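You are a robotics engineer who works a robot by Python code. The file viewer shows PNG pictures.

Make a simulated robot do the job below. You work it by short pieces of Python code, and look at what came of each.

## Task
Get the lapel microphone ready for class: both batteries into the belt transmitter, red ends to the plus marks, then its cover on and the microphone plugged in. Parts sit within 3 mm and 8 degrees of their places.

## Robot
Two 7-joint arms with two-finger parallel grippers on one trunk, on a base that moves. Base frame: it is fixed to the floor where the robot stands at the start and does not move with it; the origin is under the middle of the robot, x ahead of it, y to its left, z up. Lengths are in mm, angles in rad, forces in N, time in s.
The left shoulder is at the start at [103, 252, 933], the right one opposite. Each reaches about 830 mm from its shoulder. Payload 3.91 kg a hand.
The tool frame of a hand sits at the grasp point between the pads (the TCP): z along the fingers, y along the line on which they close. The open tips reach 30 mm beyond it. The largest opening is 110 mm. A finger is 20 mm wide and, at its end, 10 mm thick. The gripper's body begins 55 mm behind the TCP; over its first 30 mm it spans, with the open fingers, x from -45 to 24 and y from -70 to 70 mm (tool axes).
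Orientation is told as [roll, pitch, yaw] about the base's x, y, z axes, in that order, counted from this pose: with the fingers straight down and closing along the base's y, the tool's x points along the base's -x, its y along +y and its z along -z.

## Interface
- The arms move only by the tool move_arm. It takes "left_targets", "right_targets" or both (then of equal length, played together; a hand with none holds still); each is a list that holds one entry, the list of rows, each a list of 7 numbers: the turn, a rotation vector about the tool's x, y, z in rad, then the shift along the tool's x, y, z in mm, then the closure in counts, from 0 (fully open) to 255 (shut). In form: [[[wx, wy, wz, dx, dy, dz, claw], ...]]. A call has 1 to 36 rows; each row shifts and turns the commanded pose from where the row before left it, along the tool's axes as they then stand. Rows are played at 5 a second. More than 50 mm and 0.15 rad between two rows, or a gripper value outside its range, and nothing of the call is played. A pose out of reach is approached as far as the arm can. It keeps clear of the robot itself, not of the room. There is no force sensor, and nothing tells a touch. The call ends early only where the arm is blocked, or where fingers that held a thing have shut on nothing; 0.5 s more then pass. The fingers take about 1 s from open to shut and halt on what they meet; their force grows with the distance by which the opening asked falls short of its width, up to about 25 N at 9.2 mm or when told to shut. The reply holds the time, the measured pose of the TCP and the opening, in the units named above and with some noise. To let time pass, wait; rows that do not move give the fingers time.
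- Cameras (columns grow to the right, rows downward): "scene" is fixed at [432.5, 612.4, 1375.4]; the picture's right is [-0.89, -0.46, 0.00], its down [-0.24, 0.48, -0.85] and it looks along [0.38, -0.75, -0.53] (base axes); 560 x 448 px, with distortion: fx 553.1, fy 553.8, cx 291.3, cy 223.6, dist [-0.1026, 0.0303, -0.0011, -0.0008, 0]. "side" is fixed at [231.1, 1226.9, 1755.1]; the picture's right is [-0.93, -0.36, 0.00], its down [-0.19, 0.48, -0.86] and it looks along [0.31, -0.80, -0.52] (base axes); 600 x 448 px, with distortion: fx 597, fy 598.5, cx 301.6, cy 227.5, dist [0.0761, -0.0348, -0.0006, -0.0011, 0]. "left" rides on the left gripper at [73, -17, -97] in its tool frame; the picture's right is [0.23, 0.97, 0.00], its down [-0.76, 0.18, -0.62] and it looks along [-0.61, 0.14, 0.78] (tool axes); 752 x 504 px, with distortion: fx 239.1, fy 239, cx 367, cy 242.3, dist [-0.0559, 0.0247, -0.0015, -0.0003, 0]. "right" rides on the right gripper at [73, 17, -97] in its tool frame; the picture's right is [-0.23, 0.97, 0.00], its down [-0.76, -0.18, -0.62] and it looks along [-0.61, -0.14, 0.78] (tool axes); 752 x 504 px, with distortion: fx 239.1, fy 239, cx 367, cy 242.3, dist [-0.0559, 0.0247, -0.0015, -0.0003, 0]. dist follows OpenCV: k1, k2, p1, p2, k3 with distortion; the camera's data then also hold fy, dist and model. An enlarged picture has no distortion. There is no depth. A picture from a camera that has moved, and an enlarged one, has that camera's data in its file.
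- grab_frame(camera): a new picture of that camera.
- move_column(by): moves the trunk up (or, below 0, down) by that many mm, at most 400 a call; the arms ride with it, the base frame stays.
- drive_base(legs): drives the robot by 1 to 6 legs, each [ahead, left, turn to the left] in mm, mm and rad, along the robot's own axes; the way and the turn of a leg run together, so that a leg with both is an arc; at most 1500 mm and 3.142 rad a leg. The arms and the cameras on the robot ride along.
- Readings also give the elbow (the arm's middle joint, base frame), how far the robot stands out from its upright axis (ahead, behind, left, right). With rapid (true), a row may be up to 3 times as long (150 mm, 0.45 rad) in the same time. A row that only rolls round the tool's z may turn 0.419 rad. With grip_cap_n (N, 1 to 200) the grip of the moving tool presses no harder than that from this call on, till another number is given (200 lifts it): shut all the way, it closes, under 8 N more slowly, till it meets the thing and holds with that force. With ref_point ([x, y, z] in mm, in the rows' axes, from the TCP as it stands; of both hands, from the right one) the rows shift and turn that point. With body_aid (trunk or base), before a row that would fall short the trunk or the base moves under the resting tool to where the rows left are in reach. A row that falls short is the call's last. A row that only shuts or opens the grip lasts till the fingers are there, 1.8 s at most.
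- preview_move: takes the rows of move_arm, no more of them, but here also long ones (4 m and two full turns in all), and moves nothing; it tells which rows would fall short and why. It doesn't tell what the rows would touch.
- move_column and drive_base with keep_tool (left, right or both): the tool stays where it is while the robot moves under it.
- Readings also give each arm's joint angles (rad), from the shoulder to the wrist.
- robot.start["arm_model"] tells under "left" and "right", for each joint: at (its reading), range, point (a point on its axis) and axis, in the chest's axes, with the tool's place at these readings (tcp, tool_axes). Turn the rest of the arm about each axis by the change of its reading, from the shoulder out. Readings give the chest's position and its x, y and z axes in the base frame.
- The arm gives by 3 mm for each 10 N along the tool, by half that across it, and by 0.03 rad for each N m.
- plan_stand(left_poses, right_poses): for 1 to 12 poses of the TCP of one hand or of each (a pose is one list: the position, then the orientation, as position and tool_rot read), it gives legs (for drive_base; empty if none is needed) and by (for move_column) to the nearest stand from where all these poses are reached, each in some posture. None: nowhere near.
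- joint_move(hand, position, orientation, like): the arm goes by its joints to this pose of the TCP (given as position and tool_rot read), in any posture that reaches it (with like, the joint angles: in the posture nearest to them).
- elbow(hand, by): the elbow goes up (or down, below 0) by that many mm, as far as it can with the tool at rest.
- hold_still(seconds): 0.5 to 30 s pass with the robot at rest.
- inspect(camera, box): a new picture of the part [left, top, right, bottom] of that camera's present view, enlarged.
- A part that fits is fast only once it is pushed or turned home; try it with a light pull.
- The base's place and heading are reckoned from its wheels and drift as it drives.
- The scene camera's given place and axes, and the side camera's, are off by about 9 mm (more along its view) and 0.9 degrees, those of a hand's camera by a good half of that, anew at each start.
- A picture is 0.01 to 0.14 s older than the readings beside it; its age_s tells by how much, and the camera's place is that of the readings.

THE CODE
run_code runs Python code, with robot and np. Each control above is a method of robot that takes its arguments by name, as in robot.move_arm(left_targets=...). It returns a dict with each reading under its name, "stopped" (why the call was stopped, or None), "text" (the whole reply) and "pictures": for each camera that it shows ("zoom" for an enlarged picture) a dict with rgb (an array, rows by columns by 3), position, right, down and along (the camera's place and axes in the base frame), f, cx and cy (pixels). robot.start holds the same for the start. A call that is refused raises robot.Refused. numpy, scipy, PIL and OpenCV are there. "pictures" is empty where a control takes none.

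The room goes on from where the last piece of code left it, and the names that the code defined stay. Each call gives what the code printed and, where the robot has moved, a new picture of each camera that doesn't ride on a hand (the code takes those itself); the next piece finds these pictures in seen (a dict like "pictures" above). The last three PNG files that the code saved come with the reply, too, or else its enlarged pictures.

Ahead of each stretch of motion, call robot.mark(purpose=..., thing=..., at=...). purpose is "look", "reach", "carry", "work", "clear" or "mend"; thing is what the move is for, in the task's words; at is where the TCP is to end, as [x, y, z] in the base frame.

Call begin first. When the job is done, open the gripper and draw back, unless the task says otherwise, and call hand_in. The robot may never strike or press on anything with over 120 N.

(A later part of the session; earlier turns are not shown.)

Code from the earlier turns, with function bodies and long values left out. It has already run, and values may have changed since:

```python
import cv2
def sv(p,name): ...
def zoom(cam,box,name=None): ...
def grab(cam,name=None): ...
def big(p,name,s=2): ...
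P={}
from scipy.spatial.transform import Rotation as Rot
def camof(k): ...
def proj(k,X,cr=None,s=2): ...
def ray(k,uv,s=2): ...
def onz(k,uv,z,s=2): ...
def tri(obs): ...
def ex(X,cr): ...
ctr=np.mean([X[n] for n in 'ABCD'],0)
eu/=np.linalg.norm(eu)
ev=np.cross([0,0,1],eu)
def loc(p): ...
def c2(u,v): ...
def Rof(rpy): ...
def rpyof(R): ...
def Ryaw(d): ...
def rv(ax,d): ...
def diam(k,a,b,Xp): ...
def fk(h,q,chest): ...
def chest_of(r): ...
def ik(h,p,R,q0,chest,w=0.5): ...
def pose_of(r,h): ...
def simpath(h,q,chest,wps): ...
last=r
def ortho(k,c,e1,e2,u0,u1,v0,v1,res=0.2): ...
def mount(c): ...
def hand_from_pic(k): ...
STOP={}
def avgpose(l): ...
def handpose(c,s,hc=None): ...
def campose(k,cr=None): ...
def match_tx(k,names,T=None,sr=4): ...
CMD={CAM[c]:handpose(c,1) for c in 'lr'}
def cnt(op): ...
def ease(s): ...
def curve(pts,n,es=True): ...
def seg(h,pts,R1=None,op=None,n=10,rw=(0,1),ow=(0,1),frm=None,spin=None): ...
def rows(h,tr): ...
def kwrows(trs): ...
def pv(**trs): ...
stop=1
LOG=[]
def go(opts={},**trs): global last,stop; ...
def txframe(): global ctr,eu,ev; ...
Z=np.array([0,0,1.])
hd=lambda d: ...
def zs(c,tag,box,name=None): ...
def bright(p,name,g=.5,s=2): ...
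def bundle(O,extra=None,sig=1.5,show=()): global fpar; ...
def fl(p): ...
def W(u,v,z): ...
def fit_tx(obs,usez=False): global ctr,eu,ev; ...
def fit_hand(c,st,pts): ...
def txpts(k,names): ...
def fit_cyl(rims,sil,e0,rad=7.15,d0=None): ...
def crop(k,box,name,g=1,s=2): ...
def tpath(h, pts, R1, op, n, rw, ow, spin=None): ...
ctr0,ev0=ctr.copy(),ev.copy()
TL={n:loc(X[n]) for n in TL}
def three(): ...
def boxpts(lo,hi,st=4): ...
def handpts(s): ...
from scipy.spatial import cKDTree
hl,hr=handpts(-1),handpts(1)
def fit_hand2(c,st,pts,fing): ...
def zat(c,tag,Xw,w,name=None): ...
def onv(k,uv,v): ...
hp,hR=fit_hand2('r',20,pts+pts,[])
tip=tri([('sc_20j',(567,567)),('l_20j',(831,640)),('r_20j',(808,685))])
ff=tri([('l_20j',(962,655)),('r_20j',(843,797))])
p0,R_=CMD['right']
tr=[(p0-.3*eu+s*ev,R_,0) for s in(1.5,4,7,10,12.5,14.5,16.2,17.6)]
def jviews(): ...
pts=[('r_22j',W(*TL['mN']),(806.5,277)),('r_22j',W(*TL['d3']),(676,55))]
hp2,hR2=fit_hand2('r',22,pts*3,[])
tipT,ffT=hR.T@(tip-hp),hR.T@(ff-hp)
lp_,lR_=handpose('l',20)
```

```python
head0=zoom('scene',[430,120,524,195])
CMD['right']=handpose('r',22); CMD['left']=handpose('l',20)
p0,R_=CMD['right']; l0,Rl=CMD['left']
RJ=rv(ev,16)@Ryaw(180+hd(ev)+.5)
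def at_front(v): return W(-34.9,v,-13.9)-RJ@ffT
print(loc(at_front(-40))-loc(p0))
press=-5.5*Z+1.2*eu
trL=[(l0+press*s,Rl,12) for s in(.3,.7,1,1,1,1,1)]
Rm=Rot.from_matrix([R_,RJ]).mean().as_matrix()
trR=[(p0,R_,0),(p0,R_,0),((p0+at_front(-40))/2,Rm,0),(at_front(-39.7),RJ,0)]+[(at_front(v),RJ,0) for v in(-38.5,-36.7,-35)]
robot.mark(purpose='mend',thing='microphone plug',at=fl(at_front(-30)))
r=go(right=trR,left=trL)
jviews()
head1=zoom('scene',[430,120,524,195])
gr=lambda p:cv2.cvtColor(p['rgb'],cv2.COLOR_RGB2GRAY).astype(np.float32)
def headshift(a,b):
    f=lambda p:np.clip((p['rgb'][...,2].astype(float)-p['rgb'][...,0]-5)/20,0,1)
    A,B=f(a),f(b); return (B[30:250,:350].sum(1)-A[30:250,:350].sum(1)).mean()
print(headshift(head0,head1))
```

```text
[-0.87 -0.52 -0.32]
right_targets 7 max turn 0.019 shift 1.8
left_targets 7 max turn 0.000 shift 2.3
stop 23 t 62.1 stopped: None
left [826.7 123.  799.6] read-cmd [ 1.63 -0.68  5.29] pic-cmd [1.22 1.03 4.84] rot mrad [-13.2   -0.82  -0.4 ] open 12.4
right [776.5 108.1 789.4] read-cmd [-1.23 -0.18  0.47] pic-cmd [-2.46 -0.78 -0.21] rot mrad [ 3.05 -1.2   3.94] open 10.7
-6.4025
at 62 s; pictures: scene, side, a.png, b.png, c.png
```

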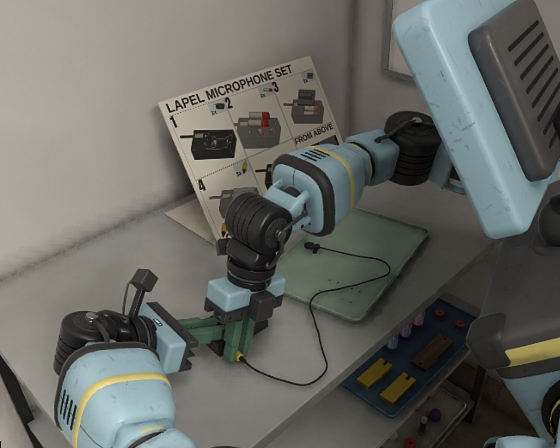

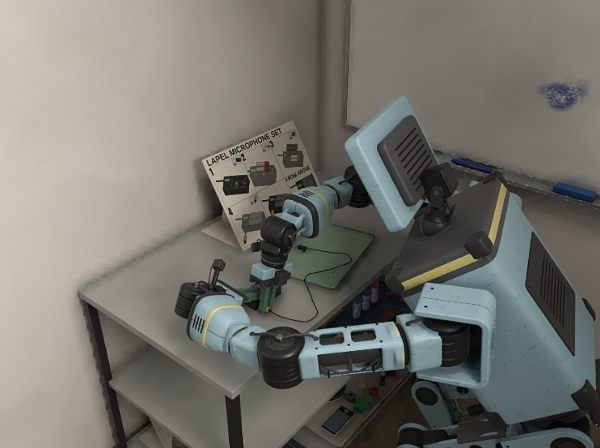

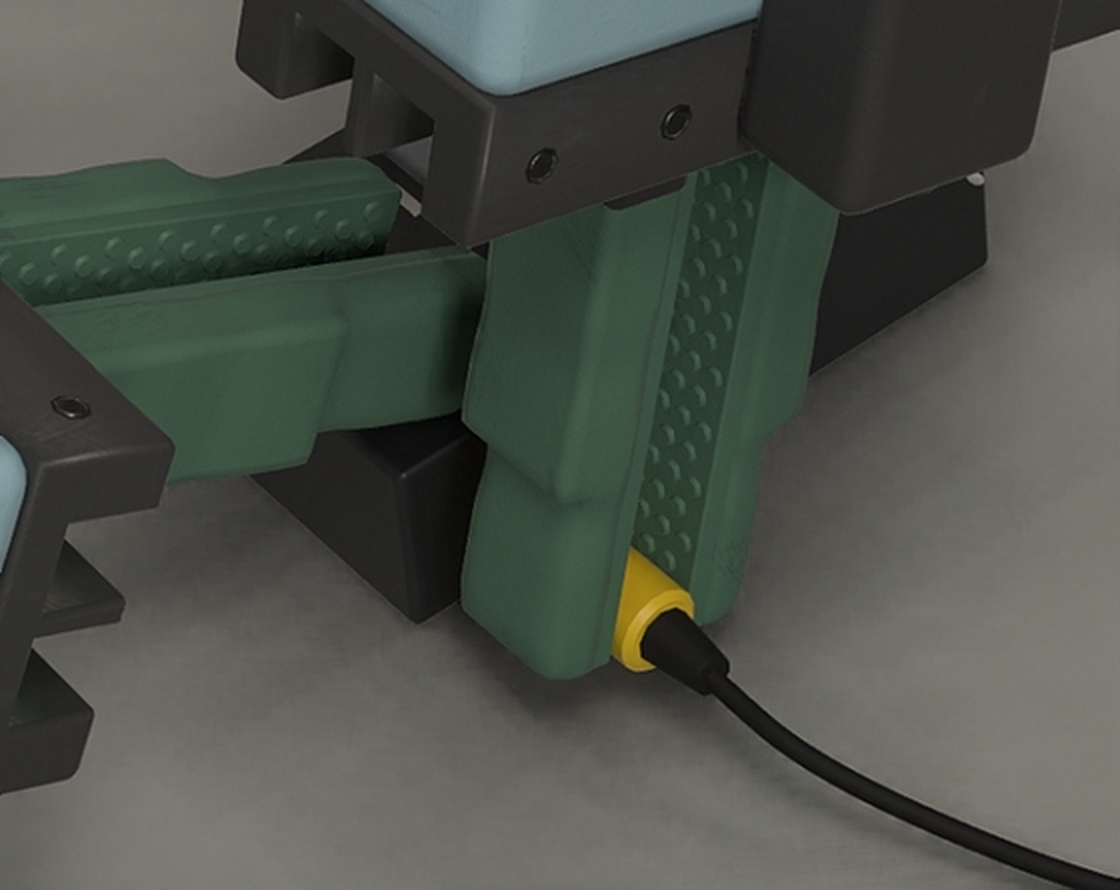

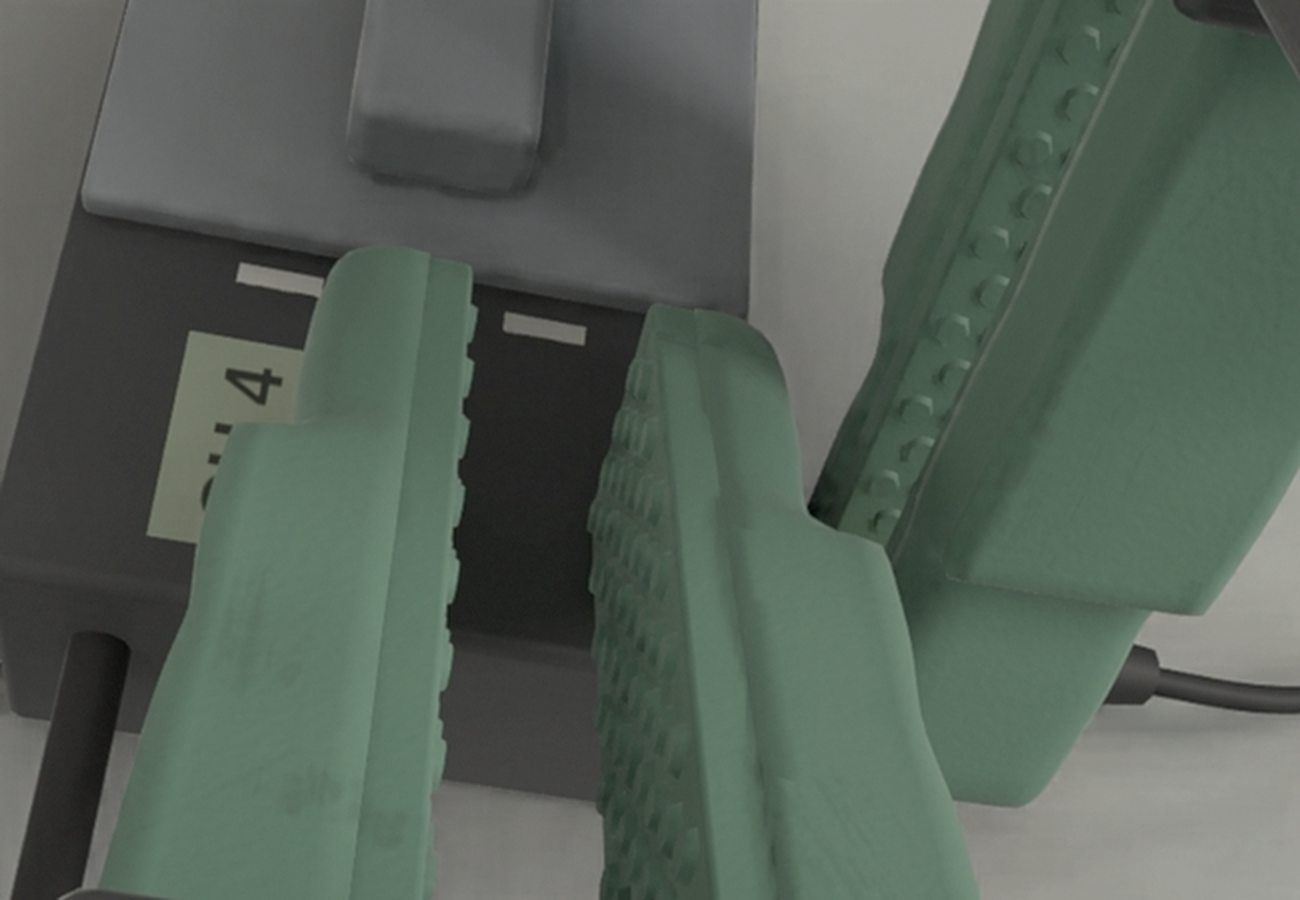

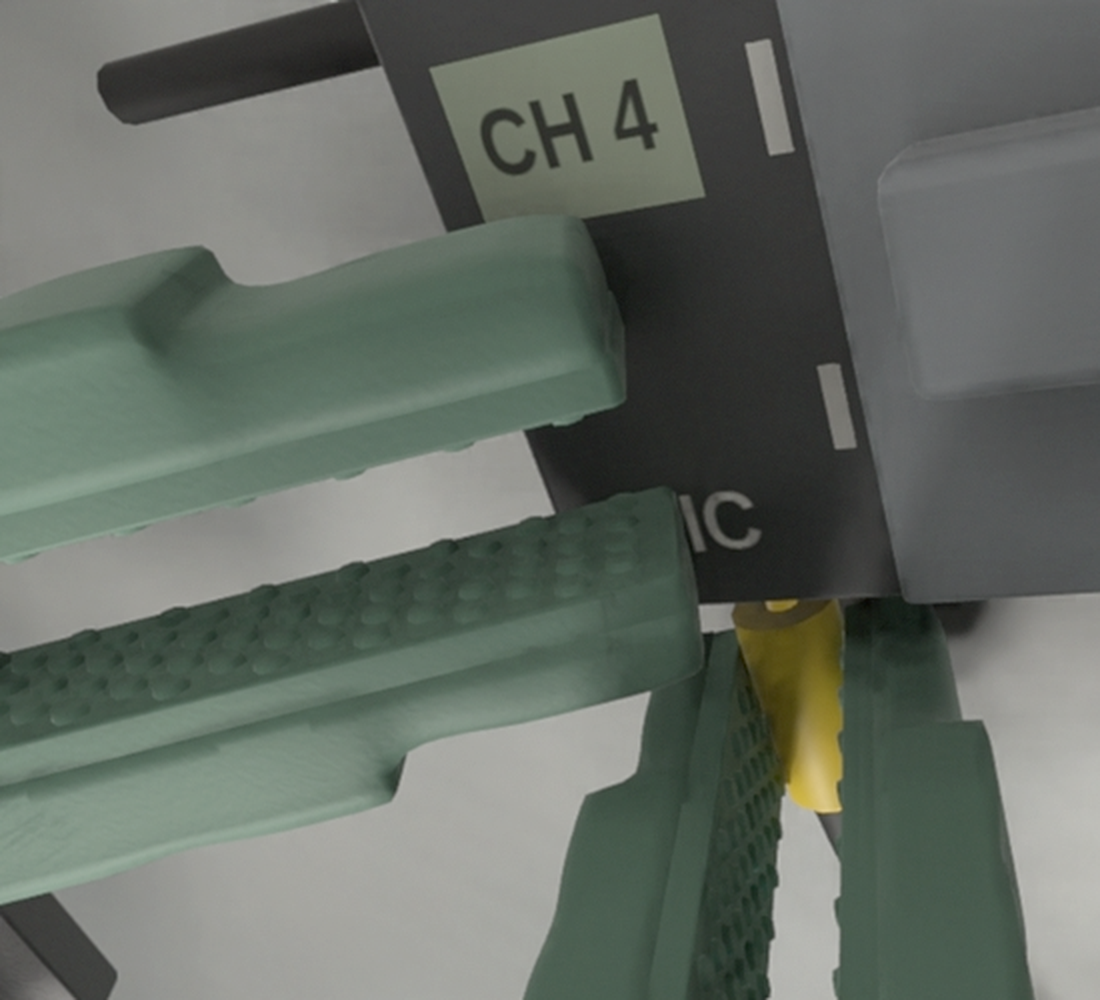

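```python
fit_tx({'sc_23j':dict(B=(404,476),B0=(416,626),A0=(989,262))})
pts=txpts('r_23j',['mF','mN'])+[('r_23j',W(*TL[n]),uv) for n,uv in dict(d1=(430,68),d2=(659,14),d3=(705,196)).items()]
hp2,hR2=fit_hand2('r',23,pts*2,[])
print('tip',loc(hp2+hR2@tipT),'front',loc(hp2+hR2@ffT),'pred front px',proj('r_23j',hp2+hR2@ffT),'cmd front',loc(CMD['right'][0]+CMD['right'][1]@ffT))
for k,uv in (('r_20j',(890,1003)),('r_21j',(850,882)),('r_22j',(793,712)),('r_23j',(826,812))): print(k,(np.array(uv)/2-[P[k]['cx'],P[k]['cy']])/P[k]['f']*145)
```

```text
tx [814.26  65.02 778.16] [10.98 -3.48  0.  ] turn -2.532520858675582 rms 1.573166841110609
no match r_23j mN 0.80998963
hand r [775.93 108.42 789.1 ] loc [-27.45 -50.98  10.94] [-16.18   0.14 160.58] -cmd [-1.8   0.14  0.17] cost 0.5329218955501708
tip [-35.23 -23.79 -13.96] front [-34.74 -36.99 -13.71] pred front px [782.07 601.12] cmd front [-35.1  -35.22 -13.9 ]
r_20j [-3.8  -4.23]
r_21j [-4.45 -3.8 ]
r_22j [-4.47 -3.75]
r_23j [-4.18 -3.74]
at 62 s; pictures: none, as the robot has not moved
```

```python
p0,R_=CMD['right']; l0,Rl=CMD['left']
robot.mark(purpose='work',thing='microphone plug',at=fl(p0+5.6*ev))
ss=(1.2,3,5,7,8.6,9.8,9.8)
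r=go(right=[(p0+s*ev,R_,0) for s in ss],left=[(l0-.8*Z,Rl,12) for s in ss])
jviews()
print(headshift(head0,zoom('scene',[430,120,524,195])))
```

```text
right_targets 7 max turn 0.000 shift 2.0
left_targets 7 max turn 0.000 shift 0.8
stop 24 t 63.6 stopped: None
left [826.7 122.9 799.6] read-cmd [ 1.63 -0.78  6.09] pic-cmd [1.18 0.91 5.63] rot mrad [-13.79  -1.04   0.22] open 12.4
right [785.8 104.5 789.1] read-cmd [-1.12 -0.39  0.17] pic-cmd [-0.76  0.41 -0.67] rot mrad [3.97 0.38 3.07] open 10.7
-6.6561363636363655
at 64 s; pictures: scene, side, a.png, b.png, c.png
```

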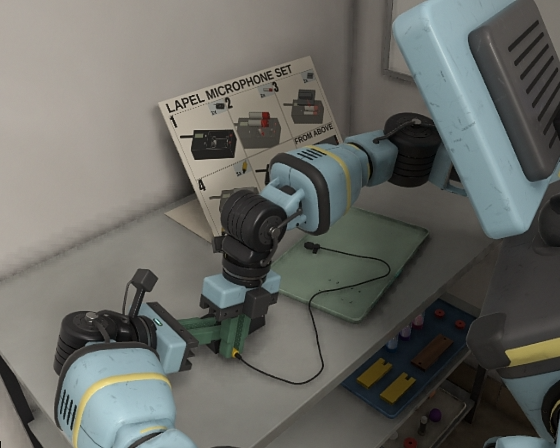

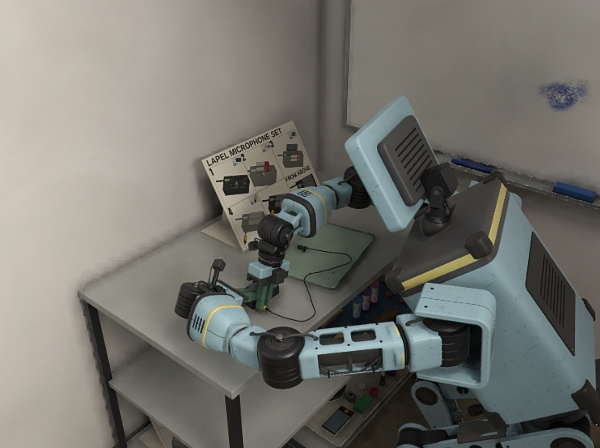

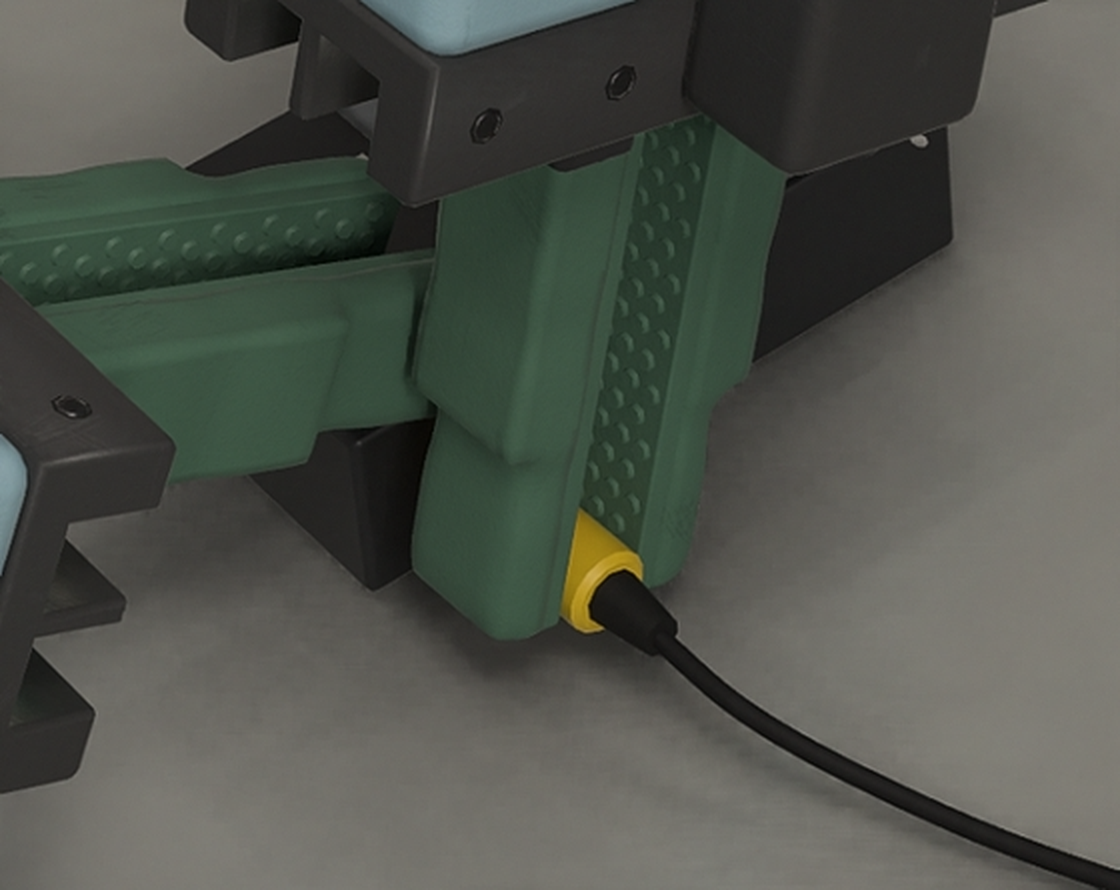

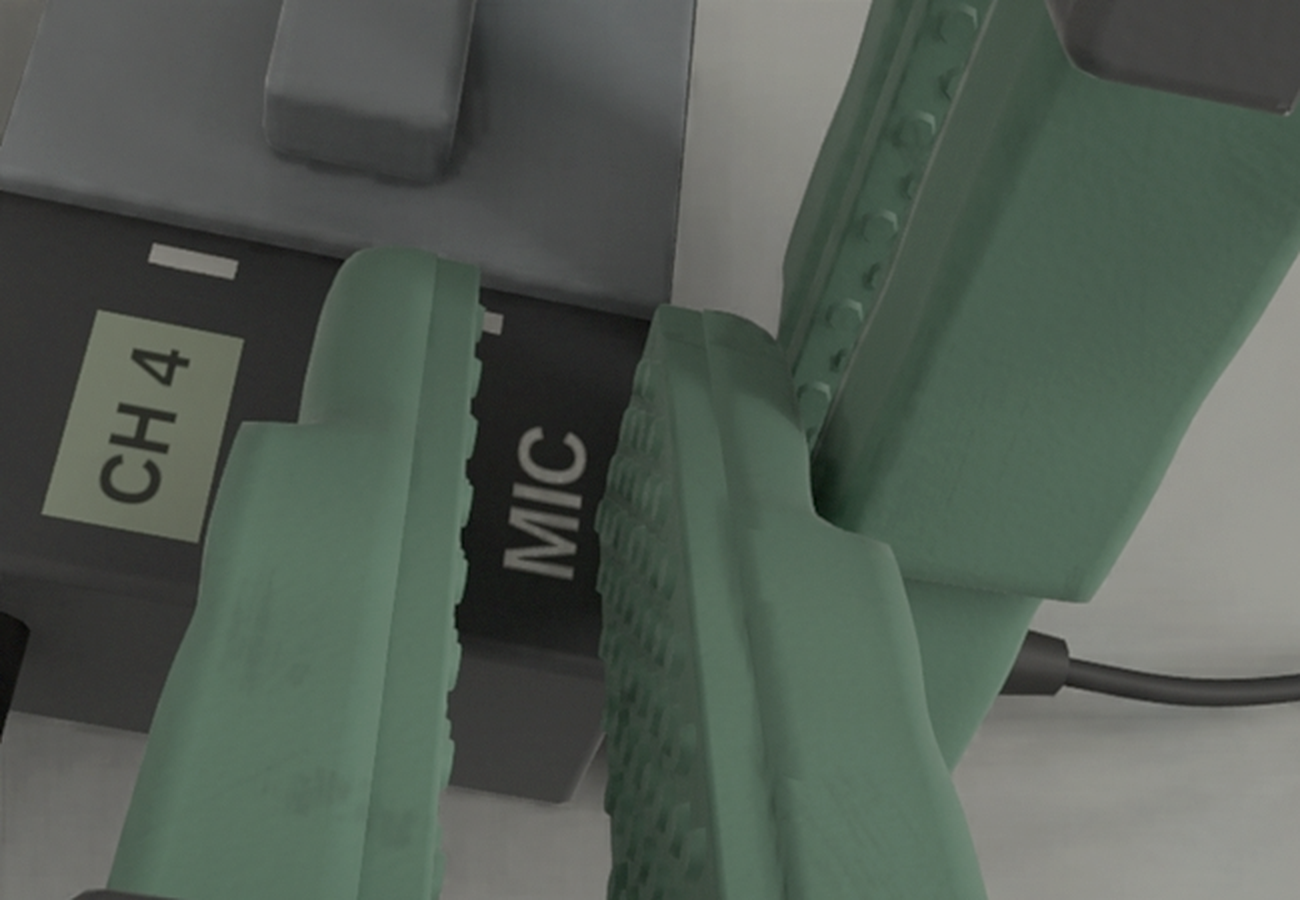

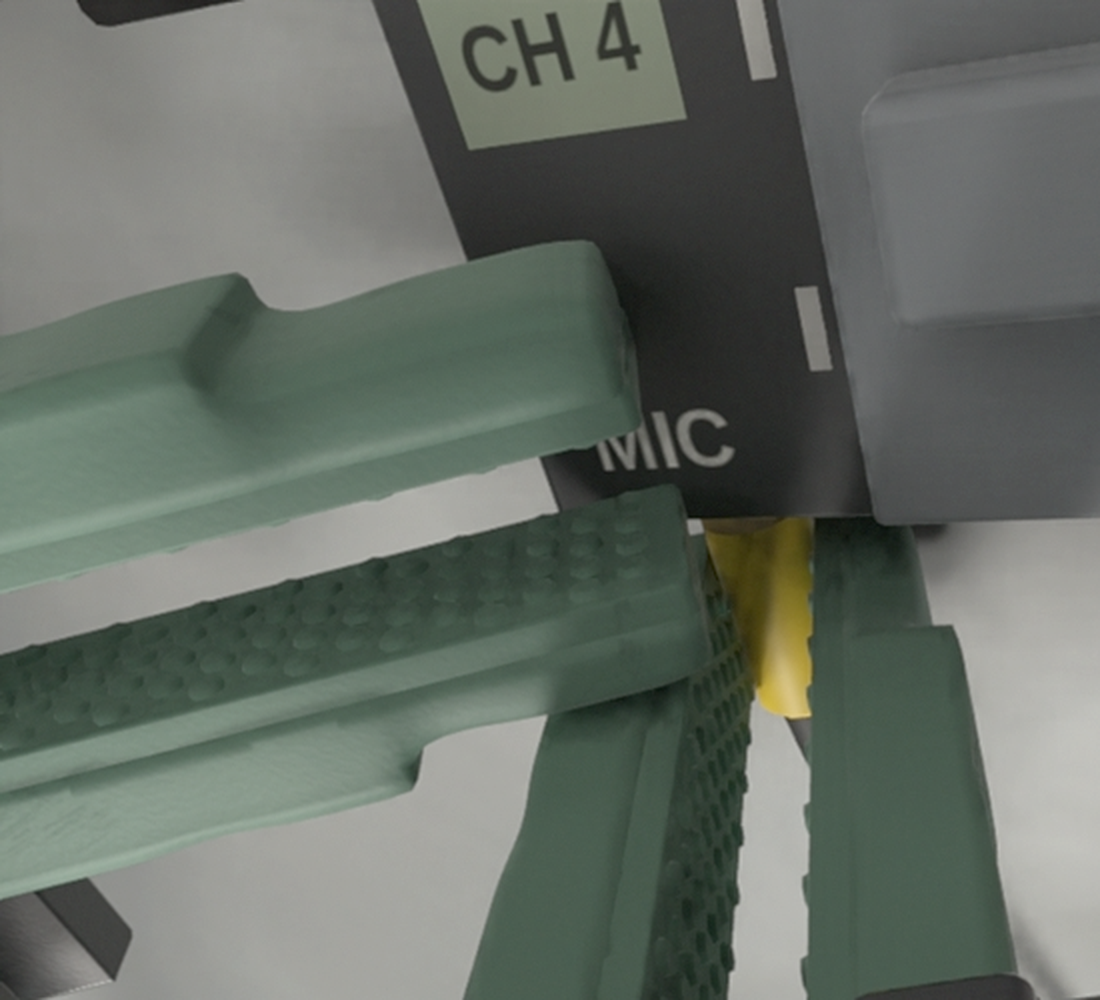

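```python
fit_tx({'sc_24j':dict(B=(358,438),B0=(372,591),A0=(954,240))})
pts=[('r_24j',W(*TL[n]),uv) for n,uv in dict(d4=(469,149),mN=(813.5,329),d3=(686,119)).items()]
hp2,hR2=fit_hand2('r',24,pts*3,[])
print('tip',loc(hp2+hR2@tipT),'front',loc(hp2+hR2@ffT),'cmd front',loc(CMD['right'][0]+CMD['right'][1]@ffT),'heading',hd(hR2[:,0]),hd(ev))
fit_hand2('l',24,[('l_24j',W(*TL[n]),uv) for n,uv in dict(d1=(42,514),d2=(98,310),d3=(244,339),d4=(198,543),mF=(193.5,261)).items()]*2,[])
def backstop(c,v_,lean=58,yw=2,gap=0):
    u_=np.cross(v_,Z); R=rv(Z,-yw)@rv(v_,-lean)@Ryaw(90+hd(v_))
    return c-33*u_+(29.6+gap)*v_-21*Z-R@[-10,17,30],R
ql=np.array(last['left_joint angles'])
for back,turn in ((0,0),(20,4),(25,5),(28,7)):
    j=W(-35,-29.6,0)-back*ev; v_=rv(Z,turn)@ev; c=j+35*np.cross(v_,Z)+29.6*v_
    for lean in (50,58):
        p,R=backstop(c,v_,lean,gap=3); q,e=ik('left',p,R,ql,chest_of(last))
        Rp=rv(v_,16)@Ryaw(180+hd(v_)); pr=j-14*Z-Rp@ffT
        a=hl@R.T+p; b=hr@Rp.T+pr
        print(back,turn,lean,'ctr-start',(c-ctr0)[:2],q,round(e,1),'clear',cKDTree(a).query(b)[0].min().round(),cKDTree(a+30*Z).query(b)[0].min().round(),'low',(a[hl[:,2]<-50][:,2].min()-751).round())
```

```text
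tx [821.71  61.92 778.16] [18.42 -6.58  0.  ] turn -3.980123415941449 rms 1.2731134288893493
hand r [785.57 105.19 788.87] loc [-26.85 -49.57  10.71] [-16.21   0.04 160.53] -cmd [-1.35  0.3  -0.05] cost 0.31966706691095154
tip [-35.29 -22.62 -14.23] front [-34.48 -35.8  -13.95] cmd front [-34.57 -34.37 -13.9 ] heading -19.47193375686385 -21.69530357635285
hand l [825.95 122.82 799.78] loc [-58.15 -18.57  21.62] [-1.05 64.87 67.75] -cmd [ 0.87 -0.87  6.27] cost 1.1366951094474245
0 0 50 ctr-start [18.42 -6.58] [ 2.23  0.13 -1.64  0.37 -0.65  1.67 -1.72] 0.0 clear 17.0 1.0 low 34.0
0 0 58 ctr-start [18.42 -6.58] [ 2.18  0.07 -1.59  0.19 -0.59  1.77 -1.8 ] 5.0 clear 30.0 9.0 low 22.0
20 4 50 ctr-start [2.84 1.93] [ 2.24  0.36 -1.63  0.8  -0.67  1.46 -1.55] 0.0 clear 17.0 1.0 low 34.0
20 4 58 ctr-start [2.84 1.93] [ 2.18  0.35 -1.57  0.72 -0.58  1.51 -1.62] 0.0 clear 30.0 9.0 low 22.0
25 5 50 ctr-start [-1.07  4.1 ] [ 2.24  0.4  -1.63  0.87 -0.67  1.42 -1.52] 0.0 clear 17.0 1.0 low 34.0
25 5 58 ctr-start [-1.07  4.1 ] [ 2.18  0.4  -1.57  0.8  -0.58  1.46 -1.59] 0.0 clear 30.0 9.0 low 22.0
28 7 50 ctr-start [-2.4   5.87] [ 2.24  0.44 -1.63  0.94 -0.67  1.37 -1.49] 0.0 clear 17.0 1.0 low 34.0
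28 7 58 ctr-start [-2.4   5.87] [ 2.18  0.44 -1.57  0.87 -0.59  1.41 -1.56] 0.0 clear 30.0 9.0 low 22.0
at 64 s; pictures: none, as the robot has not moved
```

```python
p0,R_=CMD['right']; l0,Rl=CMD['left']
j0=W(-35,-29.6,0); back,turn=24,3.5
j=j0-back*ev; v_=rv(Z,turn+1)@ev; c=j+35*np.cross(v_,Z)+29.6*v_
pb,Rb=backstop(c,v_,62,gap=5); pb=pb+1*eu
up=l0+16*Z; over=pb.copy(); over[2]=up[2]+.6
Rt=rv(Z,turn); p1=j+Rt@(p0-1.4*ev-j0)
trL=[(l0+6*Z,Rl,12),(l0+13*Z,Rl,12)]+seg('left',[up+2*Z,over],Rb,12,n=9,frm=(l0+13*Z,Rl,12))
trR=[(p0-.7*ev,R_,0),(p0-1.4*ev,R_,0),(p0-1.4*ev,R_,0)]+seg('right',[p1],Rt@R_,0,n=8,frm=(p0-1.4*ev,R_,0))
print([cKDTree(hl@a.T+p_l).query(hr@b.T+p_r)[0].min().round() for (p_l,a,_),(p_r,b,_) in zip(trL,trR)])
t_=robot.preview_move(**kwrows(dict(left=trL,right=trR)))['text']; print(t_); assert 'every row' in t_
robot.mark(purpose='mend',thing='belt transmitter',at=fl(pb))
r=go(left=trL,right=trR); print(r['left_joint angles'])
zs('sc','j',[180,295,274,370],'a.png'); zs('l','j',[290,110,520,264],'b.png'); zs('r','j',[200,0,520,270],'c.png')
```

```text
[np.float64(3.0), np.float64(3.0), np.float64(5.0), np.float64(11.0), np.float64(18.0), np.float64(17.0), np.float64(16.0), np.float64(16.0), np.float64(15.0), np.float64(15.0), np.float64(17.0)]
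left_targets 11 max turn 0.007 shift 7.2
right_targets 11 max turn 0.009 shift 4.0
every row is in reach
left_targets 11 max turn 0.007 shift 7.2
right_targets 11 max turn 0.009 shift 4.0
stop 25 t 66.2 stopped: None
left [869.7 105.6 807.8] read-cmd [ 1.27 -1.83 -2.31] pic-cmd [ 1.83 -0.54 -1.4 ] rot mrad [-0.43  2.99 -2.36] open 12.4
right [765.7 111.2 789.8] read-cmd [ 2.34 -1.77  0.87] pic-cmd [ 0.06 -0.52  1.7 ] rot mrad [ 0.87 -3.1  -2.67] open 10.7
[2.185, 0.363, -1.525, 0.717, -0.548, 1.538, -1.595]
at 66 s; pictures: scene, side, a.png, b.png, c.png
```

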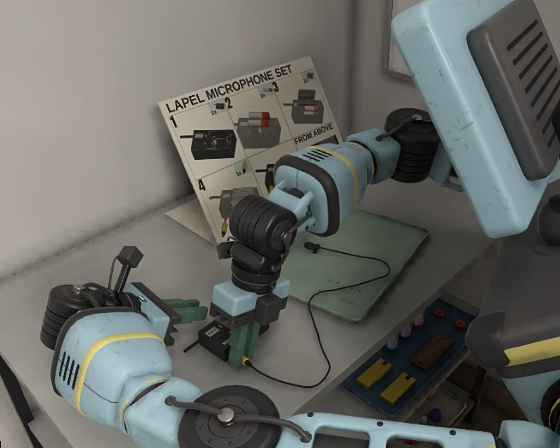

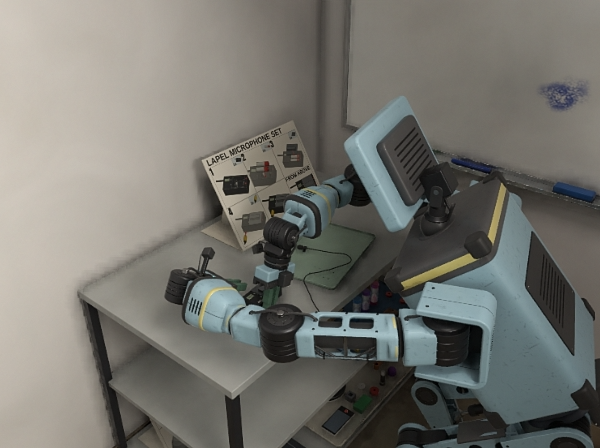

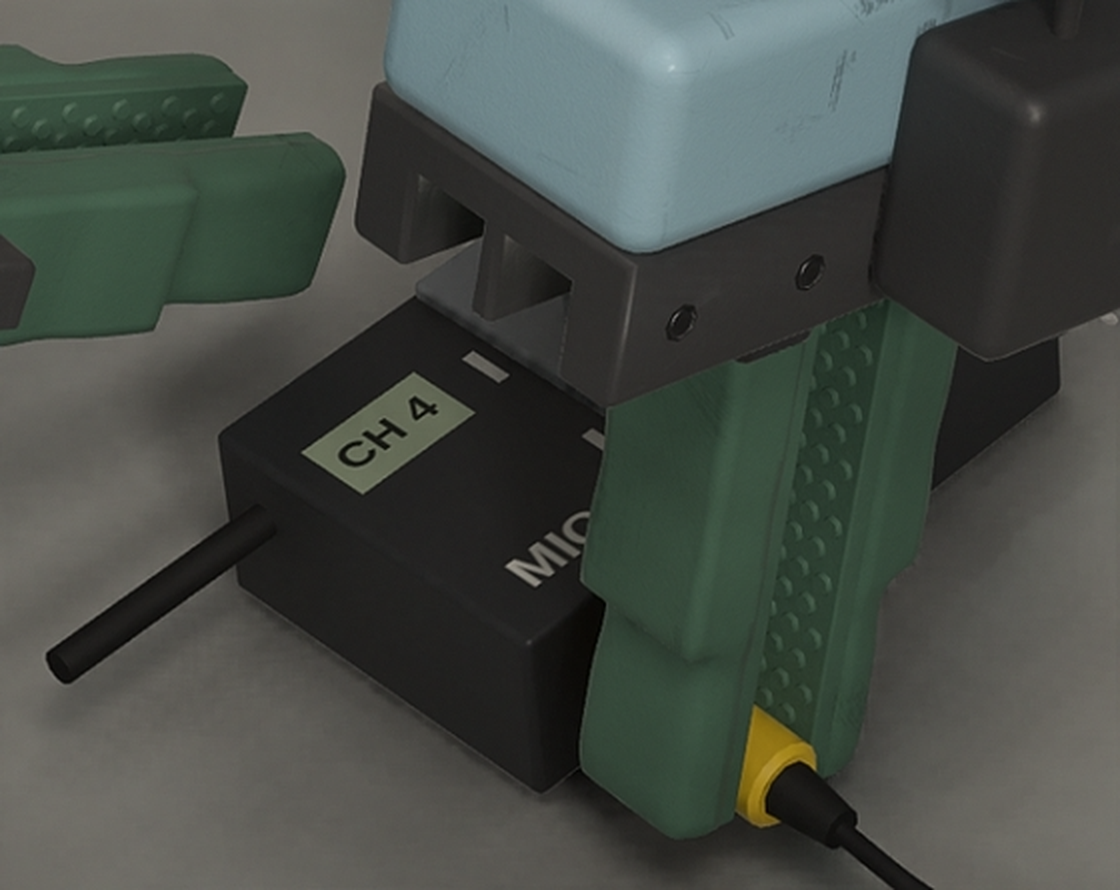

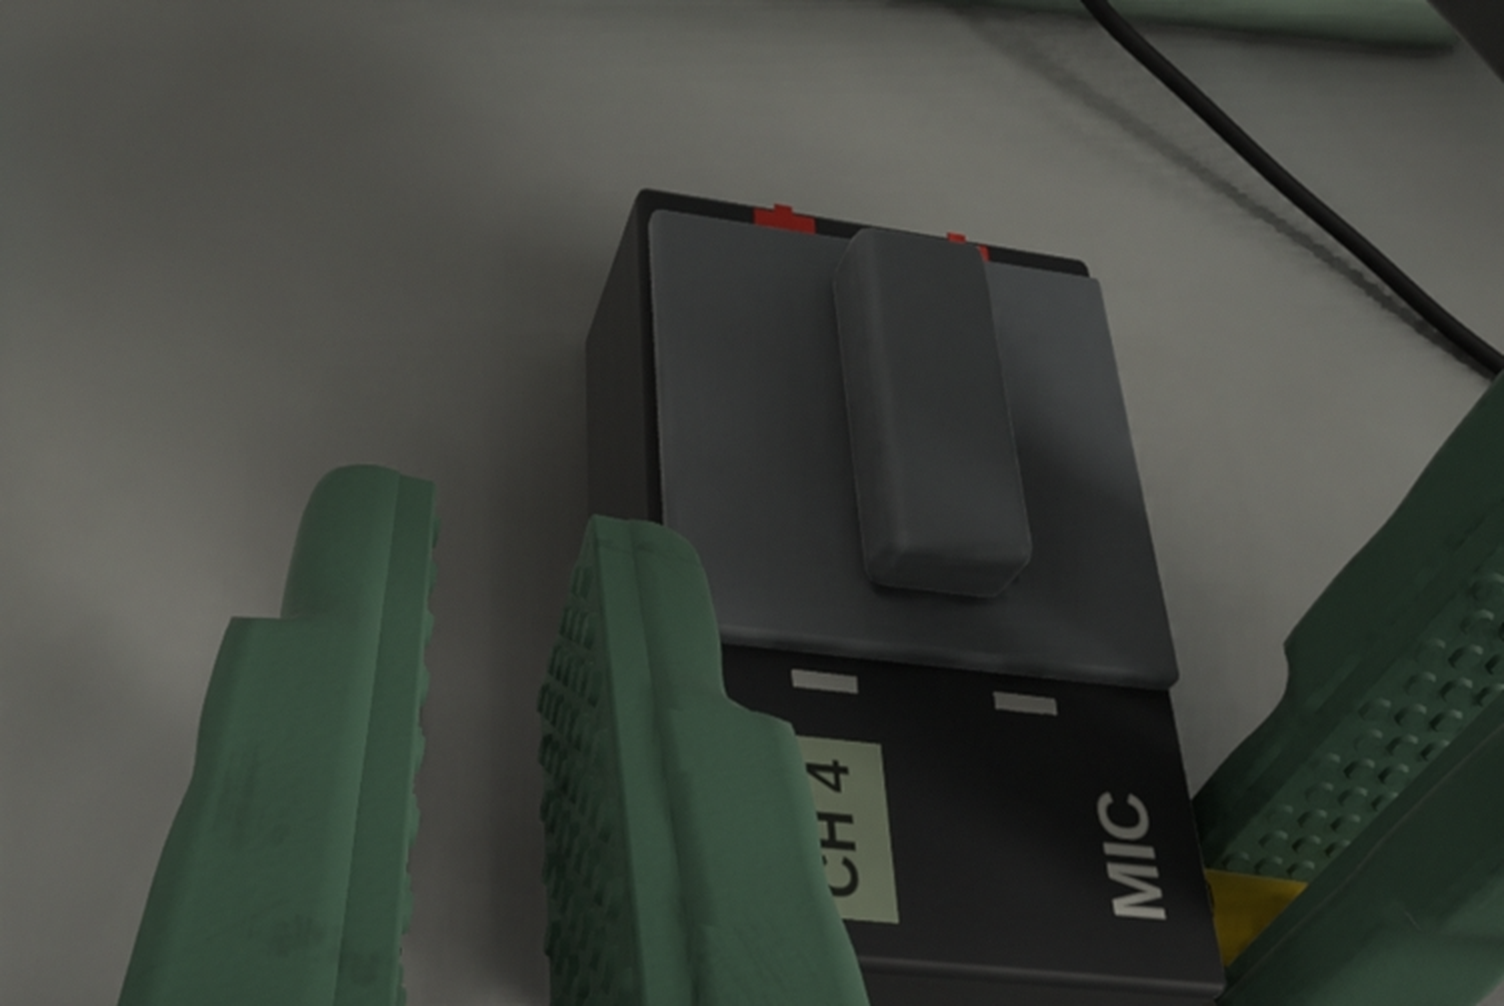

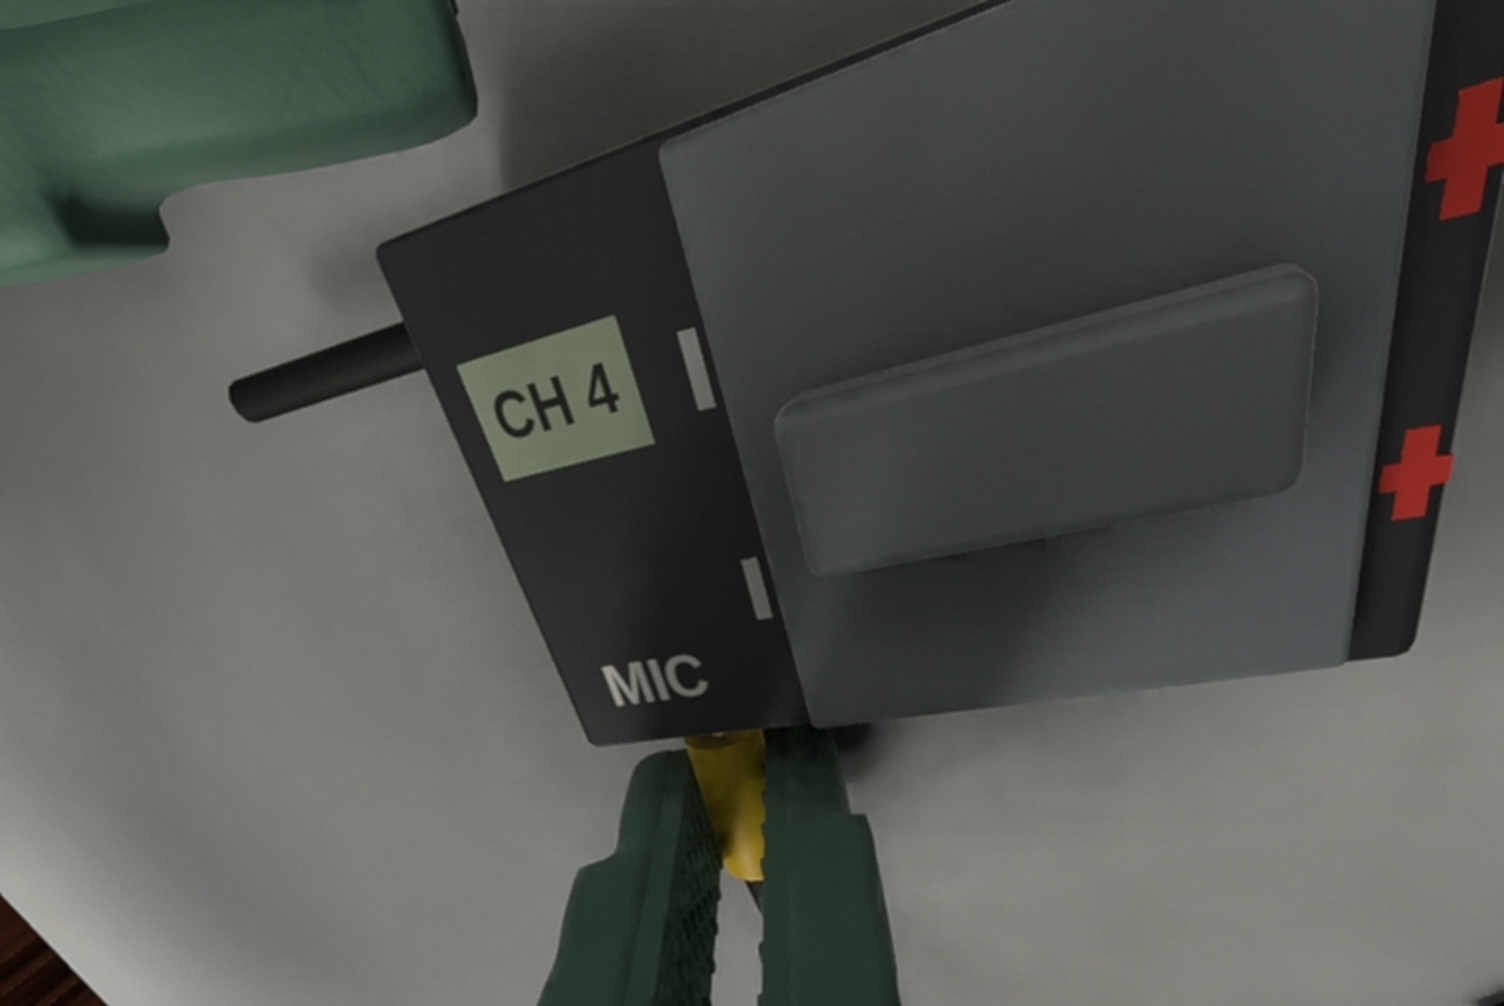

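```python
fit_tx({'sc_25j':dict(d1=(301,453),d2=(414,372),d3=(476,412),d4=(362,494),mF=(485,367),B=(529,644),B0=(542,795),A0=(1060,389))})
pts=txpts('r_25j',['mF','mN','disp','mic','pN'])
hp2,hR2=fit_hand2('r',25,pts*2,[])
print('tip',loc(hp2+hR2@tipT),'front',loc(hp2+hR2@ffT),'heading',hd(hR2[:,0]),hd(ev))
lp_,lR_=fit_hand2('l',25,txpts('l_25j',['mF','mN','mic'])*3,[('sc_25j',1,-1,12.4,(248,84))])
print([loc(lp_+lR_@x) for x in ([-10,17,30],[10,17,30],[-10,21,3],[10,21,3])])
```

```text
tx [806.58  72.05 778.16] [3.3  3.55 0.  ] turn 3.7373265062436385 rms 0.5195131247836671
hand r [764.75 112.63 789.12] loc [-29.28 -50.4   10.96] [-16.08   0.28 163.6 ] -cmd [ 1.39 -0.33  0.19] cost 2.3409364542418625
tip [-35.45 -22.75 -13.89] front [-35.71 -35.96 -13.66] heading -16.395576017497195 -13.977853654167761
hand l [869.65 106.13 807.24] loc [-48.3   52.97  29.08] [ 0.25 62.07 70.85] -cmd [ 1.22 -1.3  -2.87] cost 1.2718910110079835
[array([-28.18,  33.94,   6.23]), array([-18.85,  33.1 ,  23.9 ]), array([-52.3 ,  32.23,  18.88]), array([-42.97,  31.39,  36.56])]
at 66 s; pictures: none, as the robot has not moved
```

```python
CMD['right']=handpose('r',25); CMD['left']=handpose('l',25)
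p0,R_=CMD['right']; l0,Rl=CMD['left']
j=W(-35,-29.6,0); v_=R_[:,0].copy(); v_[2]=0; v_/=np.linalg.norm(v_); c=j+35*np.cross(v_,Z)+29.6*v_
pb,Rb=backstop(c,v_,62,yw=1.5,gap=4.8); pb=pb+1.3*Z; pc=pb-3.5*v_
print('low',((hl@Rb.T+pb)[hl[:,2]<-50][:,2].min()-751),pb-l0)
trL=seg('left',[pb+12*Z,pb],Rb,12,n=6)+[(pb-2*v_,Rb,12),(pc,Rb,12)]
ss=(.7,2,4,6,8,10,11.8,13.3,14.3,14.3)
trR=[(p0,R_,0)]*6+[(p0+s*v_,R_,0) for s in ss]
trL+=[trL[-1]]*(len(trR)-len(trL))
robot.mark(purpose='work',thing='microphone plug',at=fl(p0+10*v_))
r=go(left=trL,right=trR)
def j3():
    zs('sc','j',[180,295,274,370],'a.png'); zs('l','j',[330,140,560,294],'b.png'); zs('r','j',[200,0,520,270],'c.png')
j3()
```

```text
low 16.463402861720056 [  0.37   2.56 -25.87]
left_targets 16 max turn 0.005 shift 5.8
right_targets 16 max turn 0.000 shift 2.0
stop 26 t 69.5 stopped: None
left [869.5 109.5 781.2] read-cmd [ 2.83 -0.19 -0.18] pic-cmd [2.94 0.18 0.29] rot mrad [ 0.56 -3.02  5.67] open 11.0
right [776.2 110.7 788.6] read-cmd [-2.27  2.1  -0.52] pic-cmd [-4.62  2.7   0.05] rot mrad [2.76 7.92 6.1 ] open 10.7
at 70 s; pictures: scene, side, a.png, b.png, c.png
```

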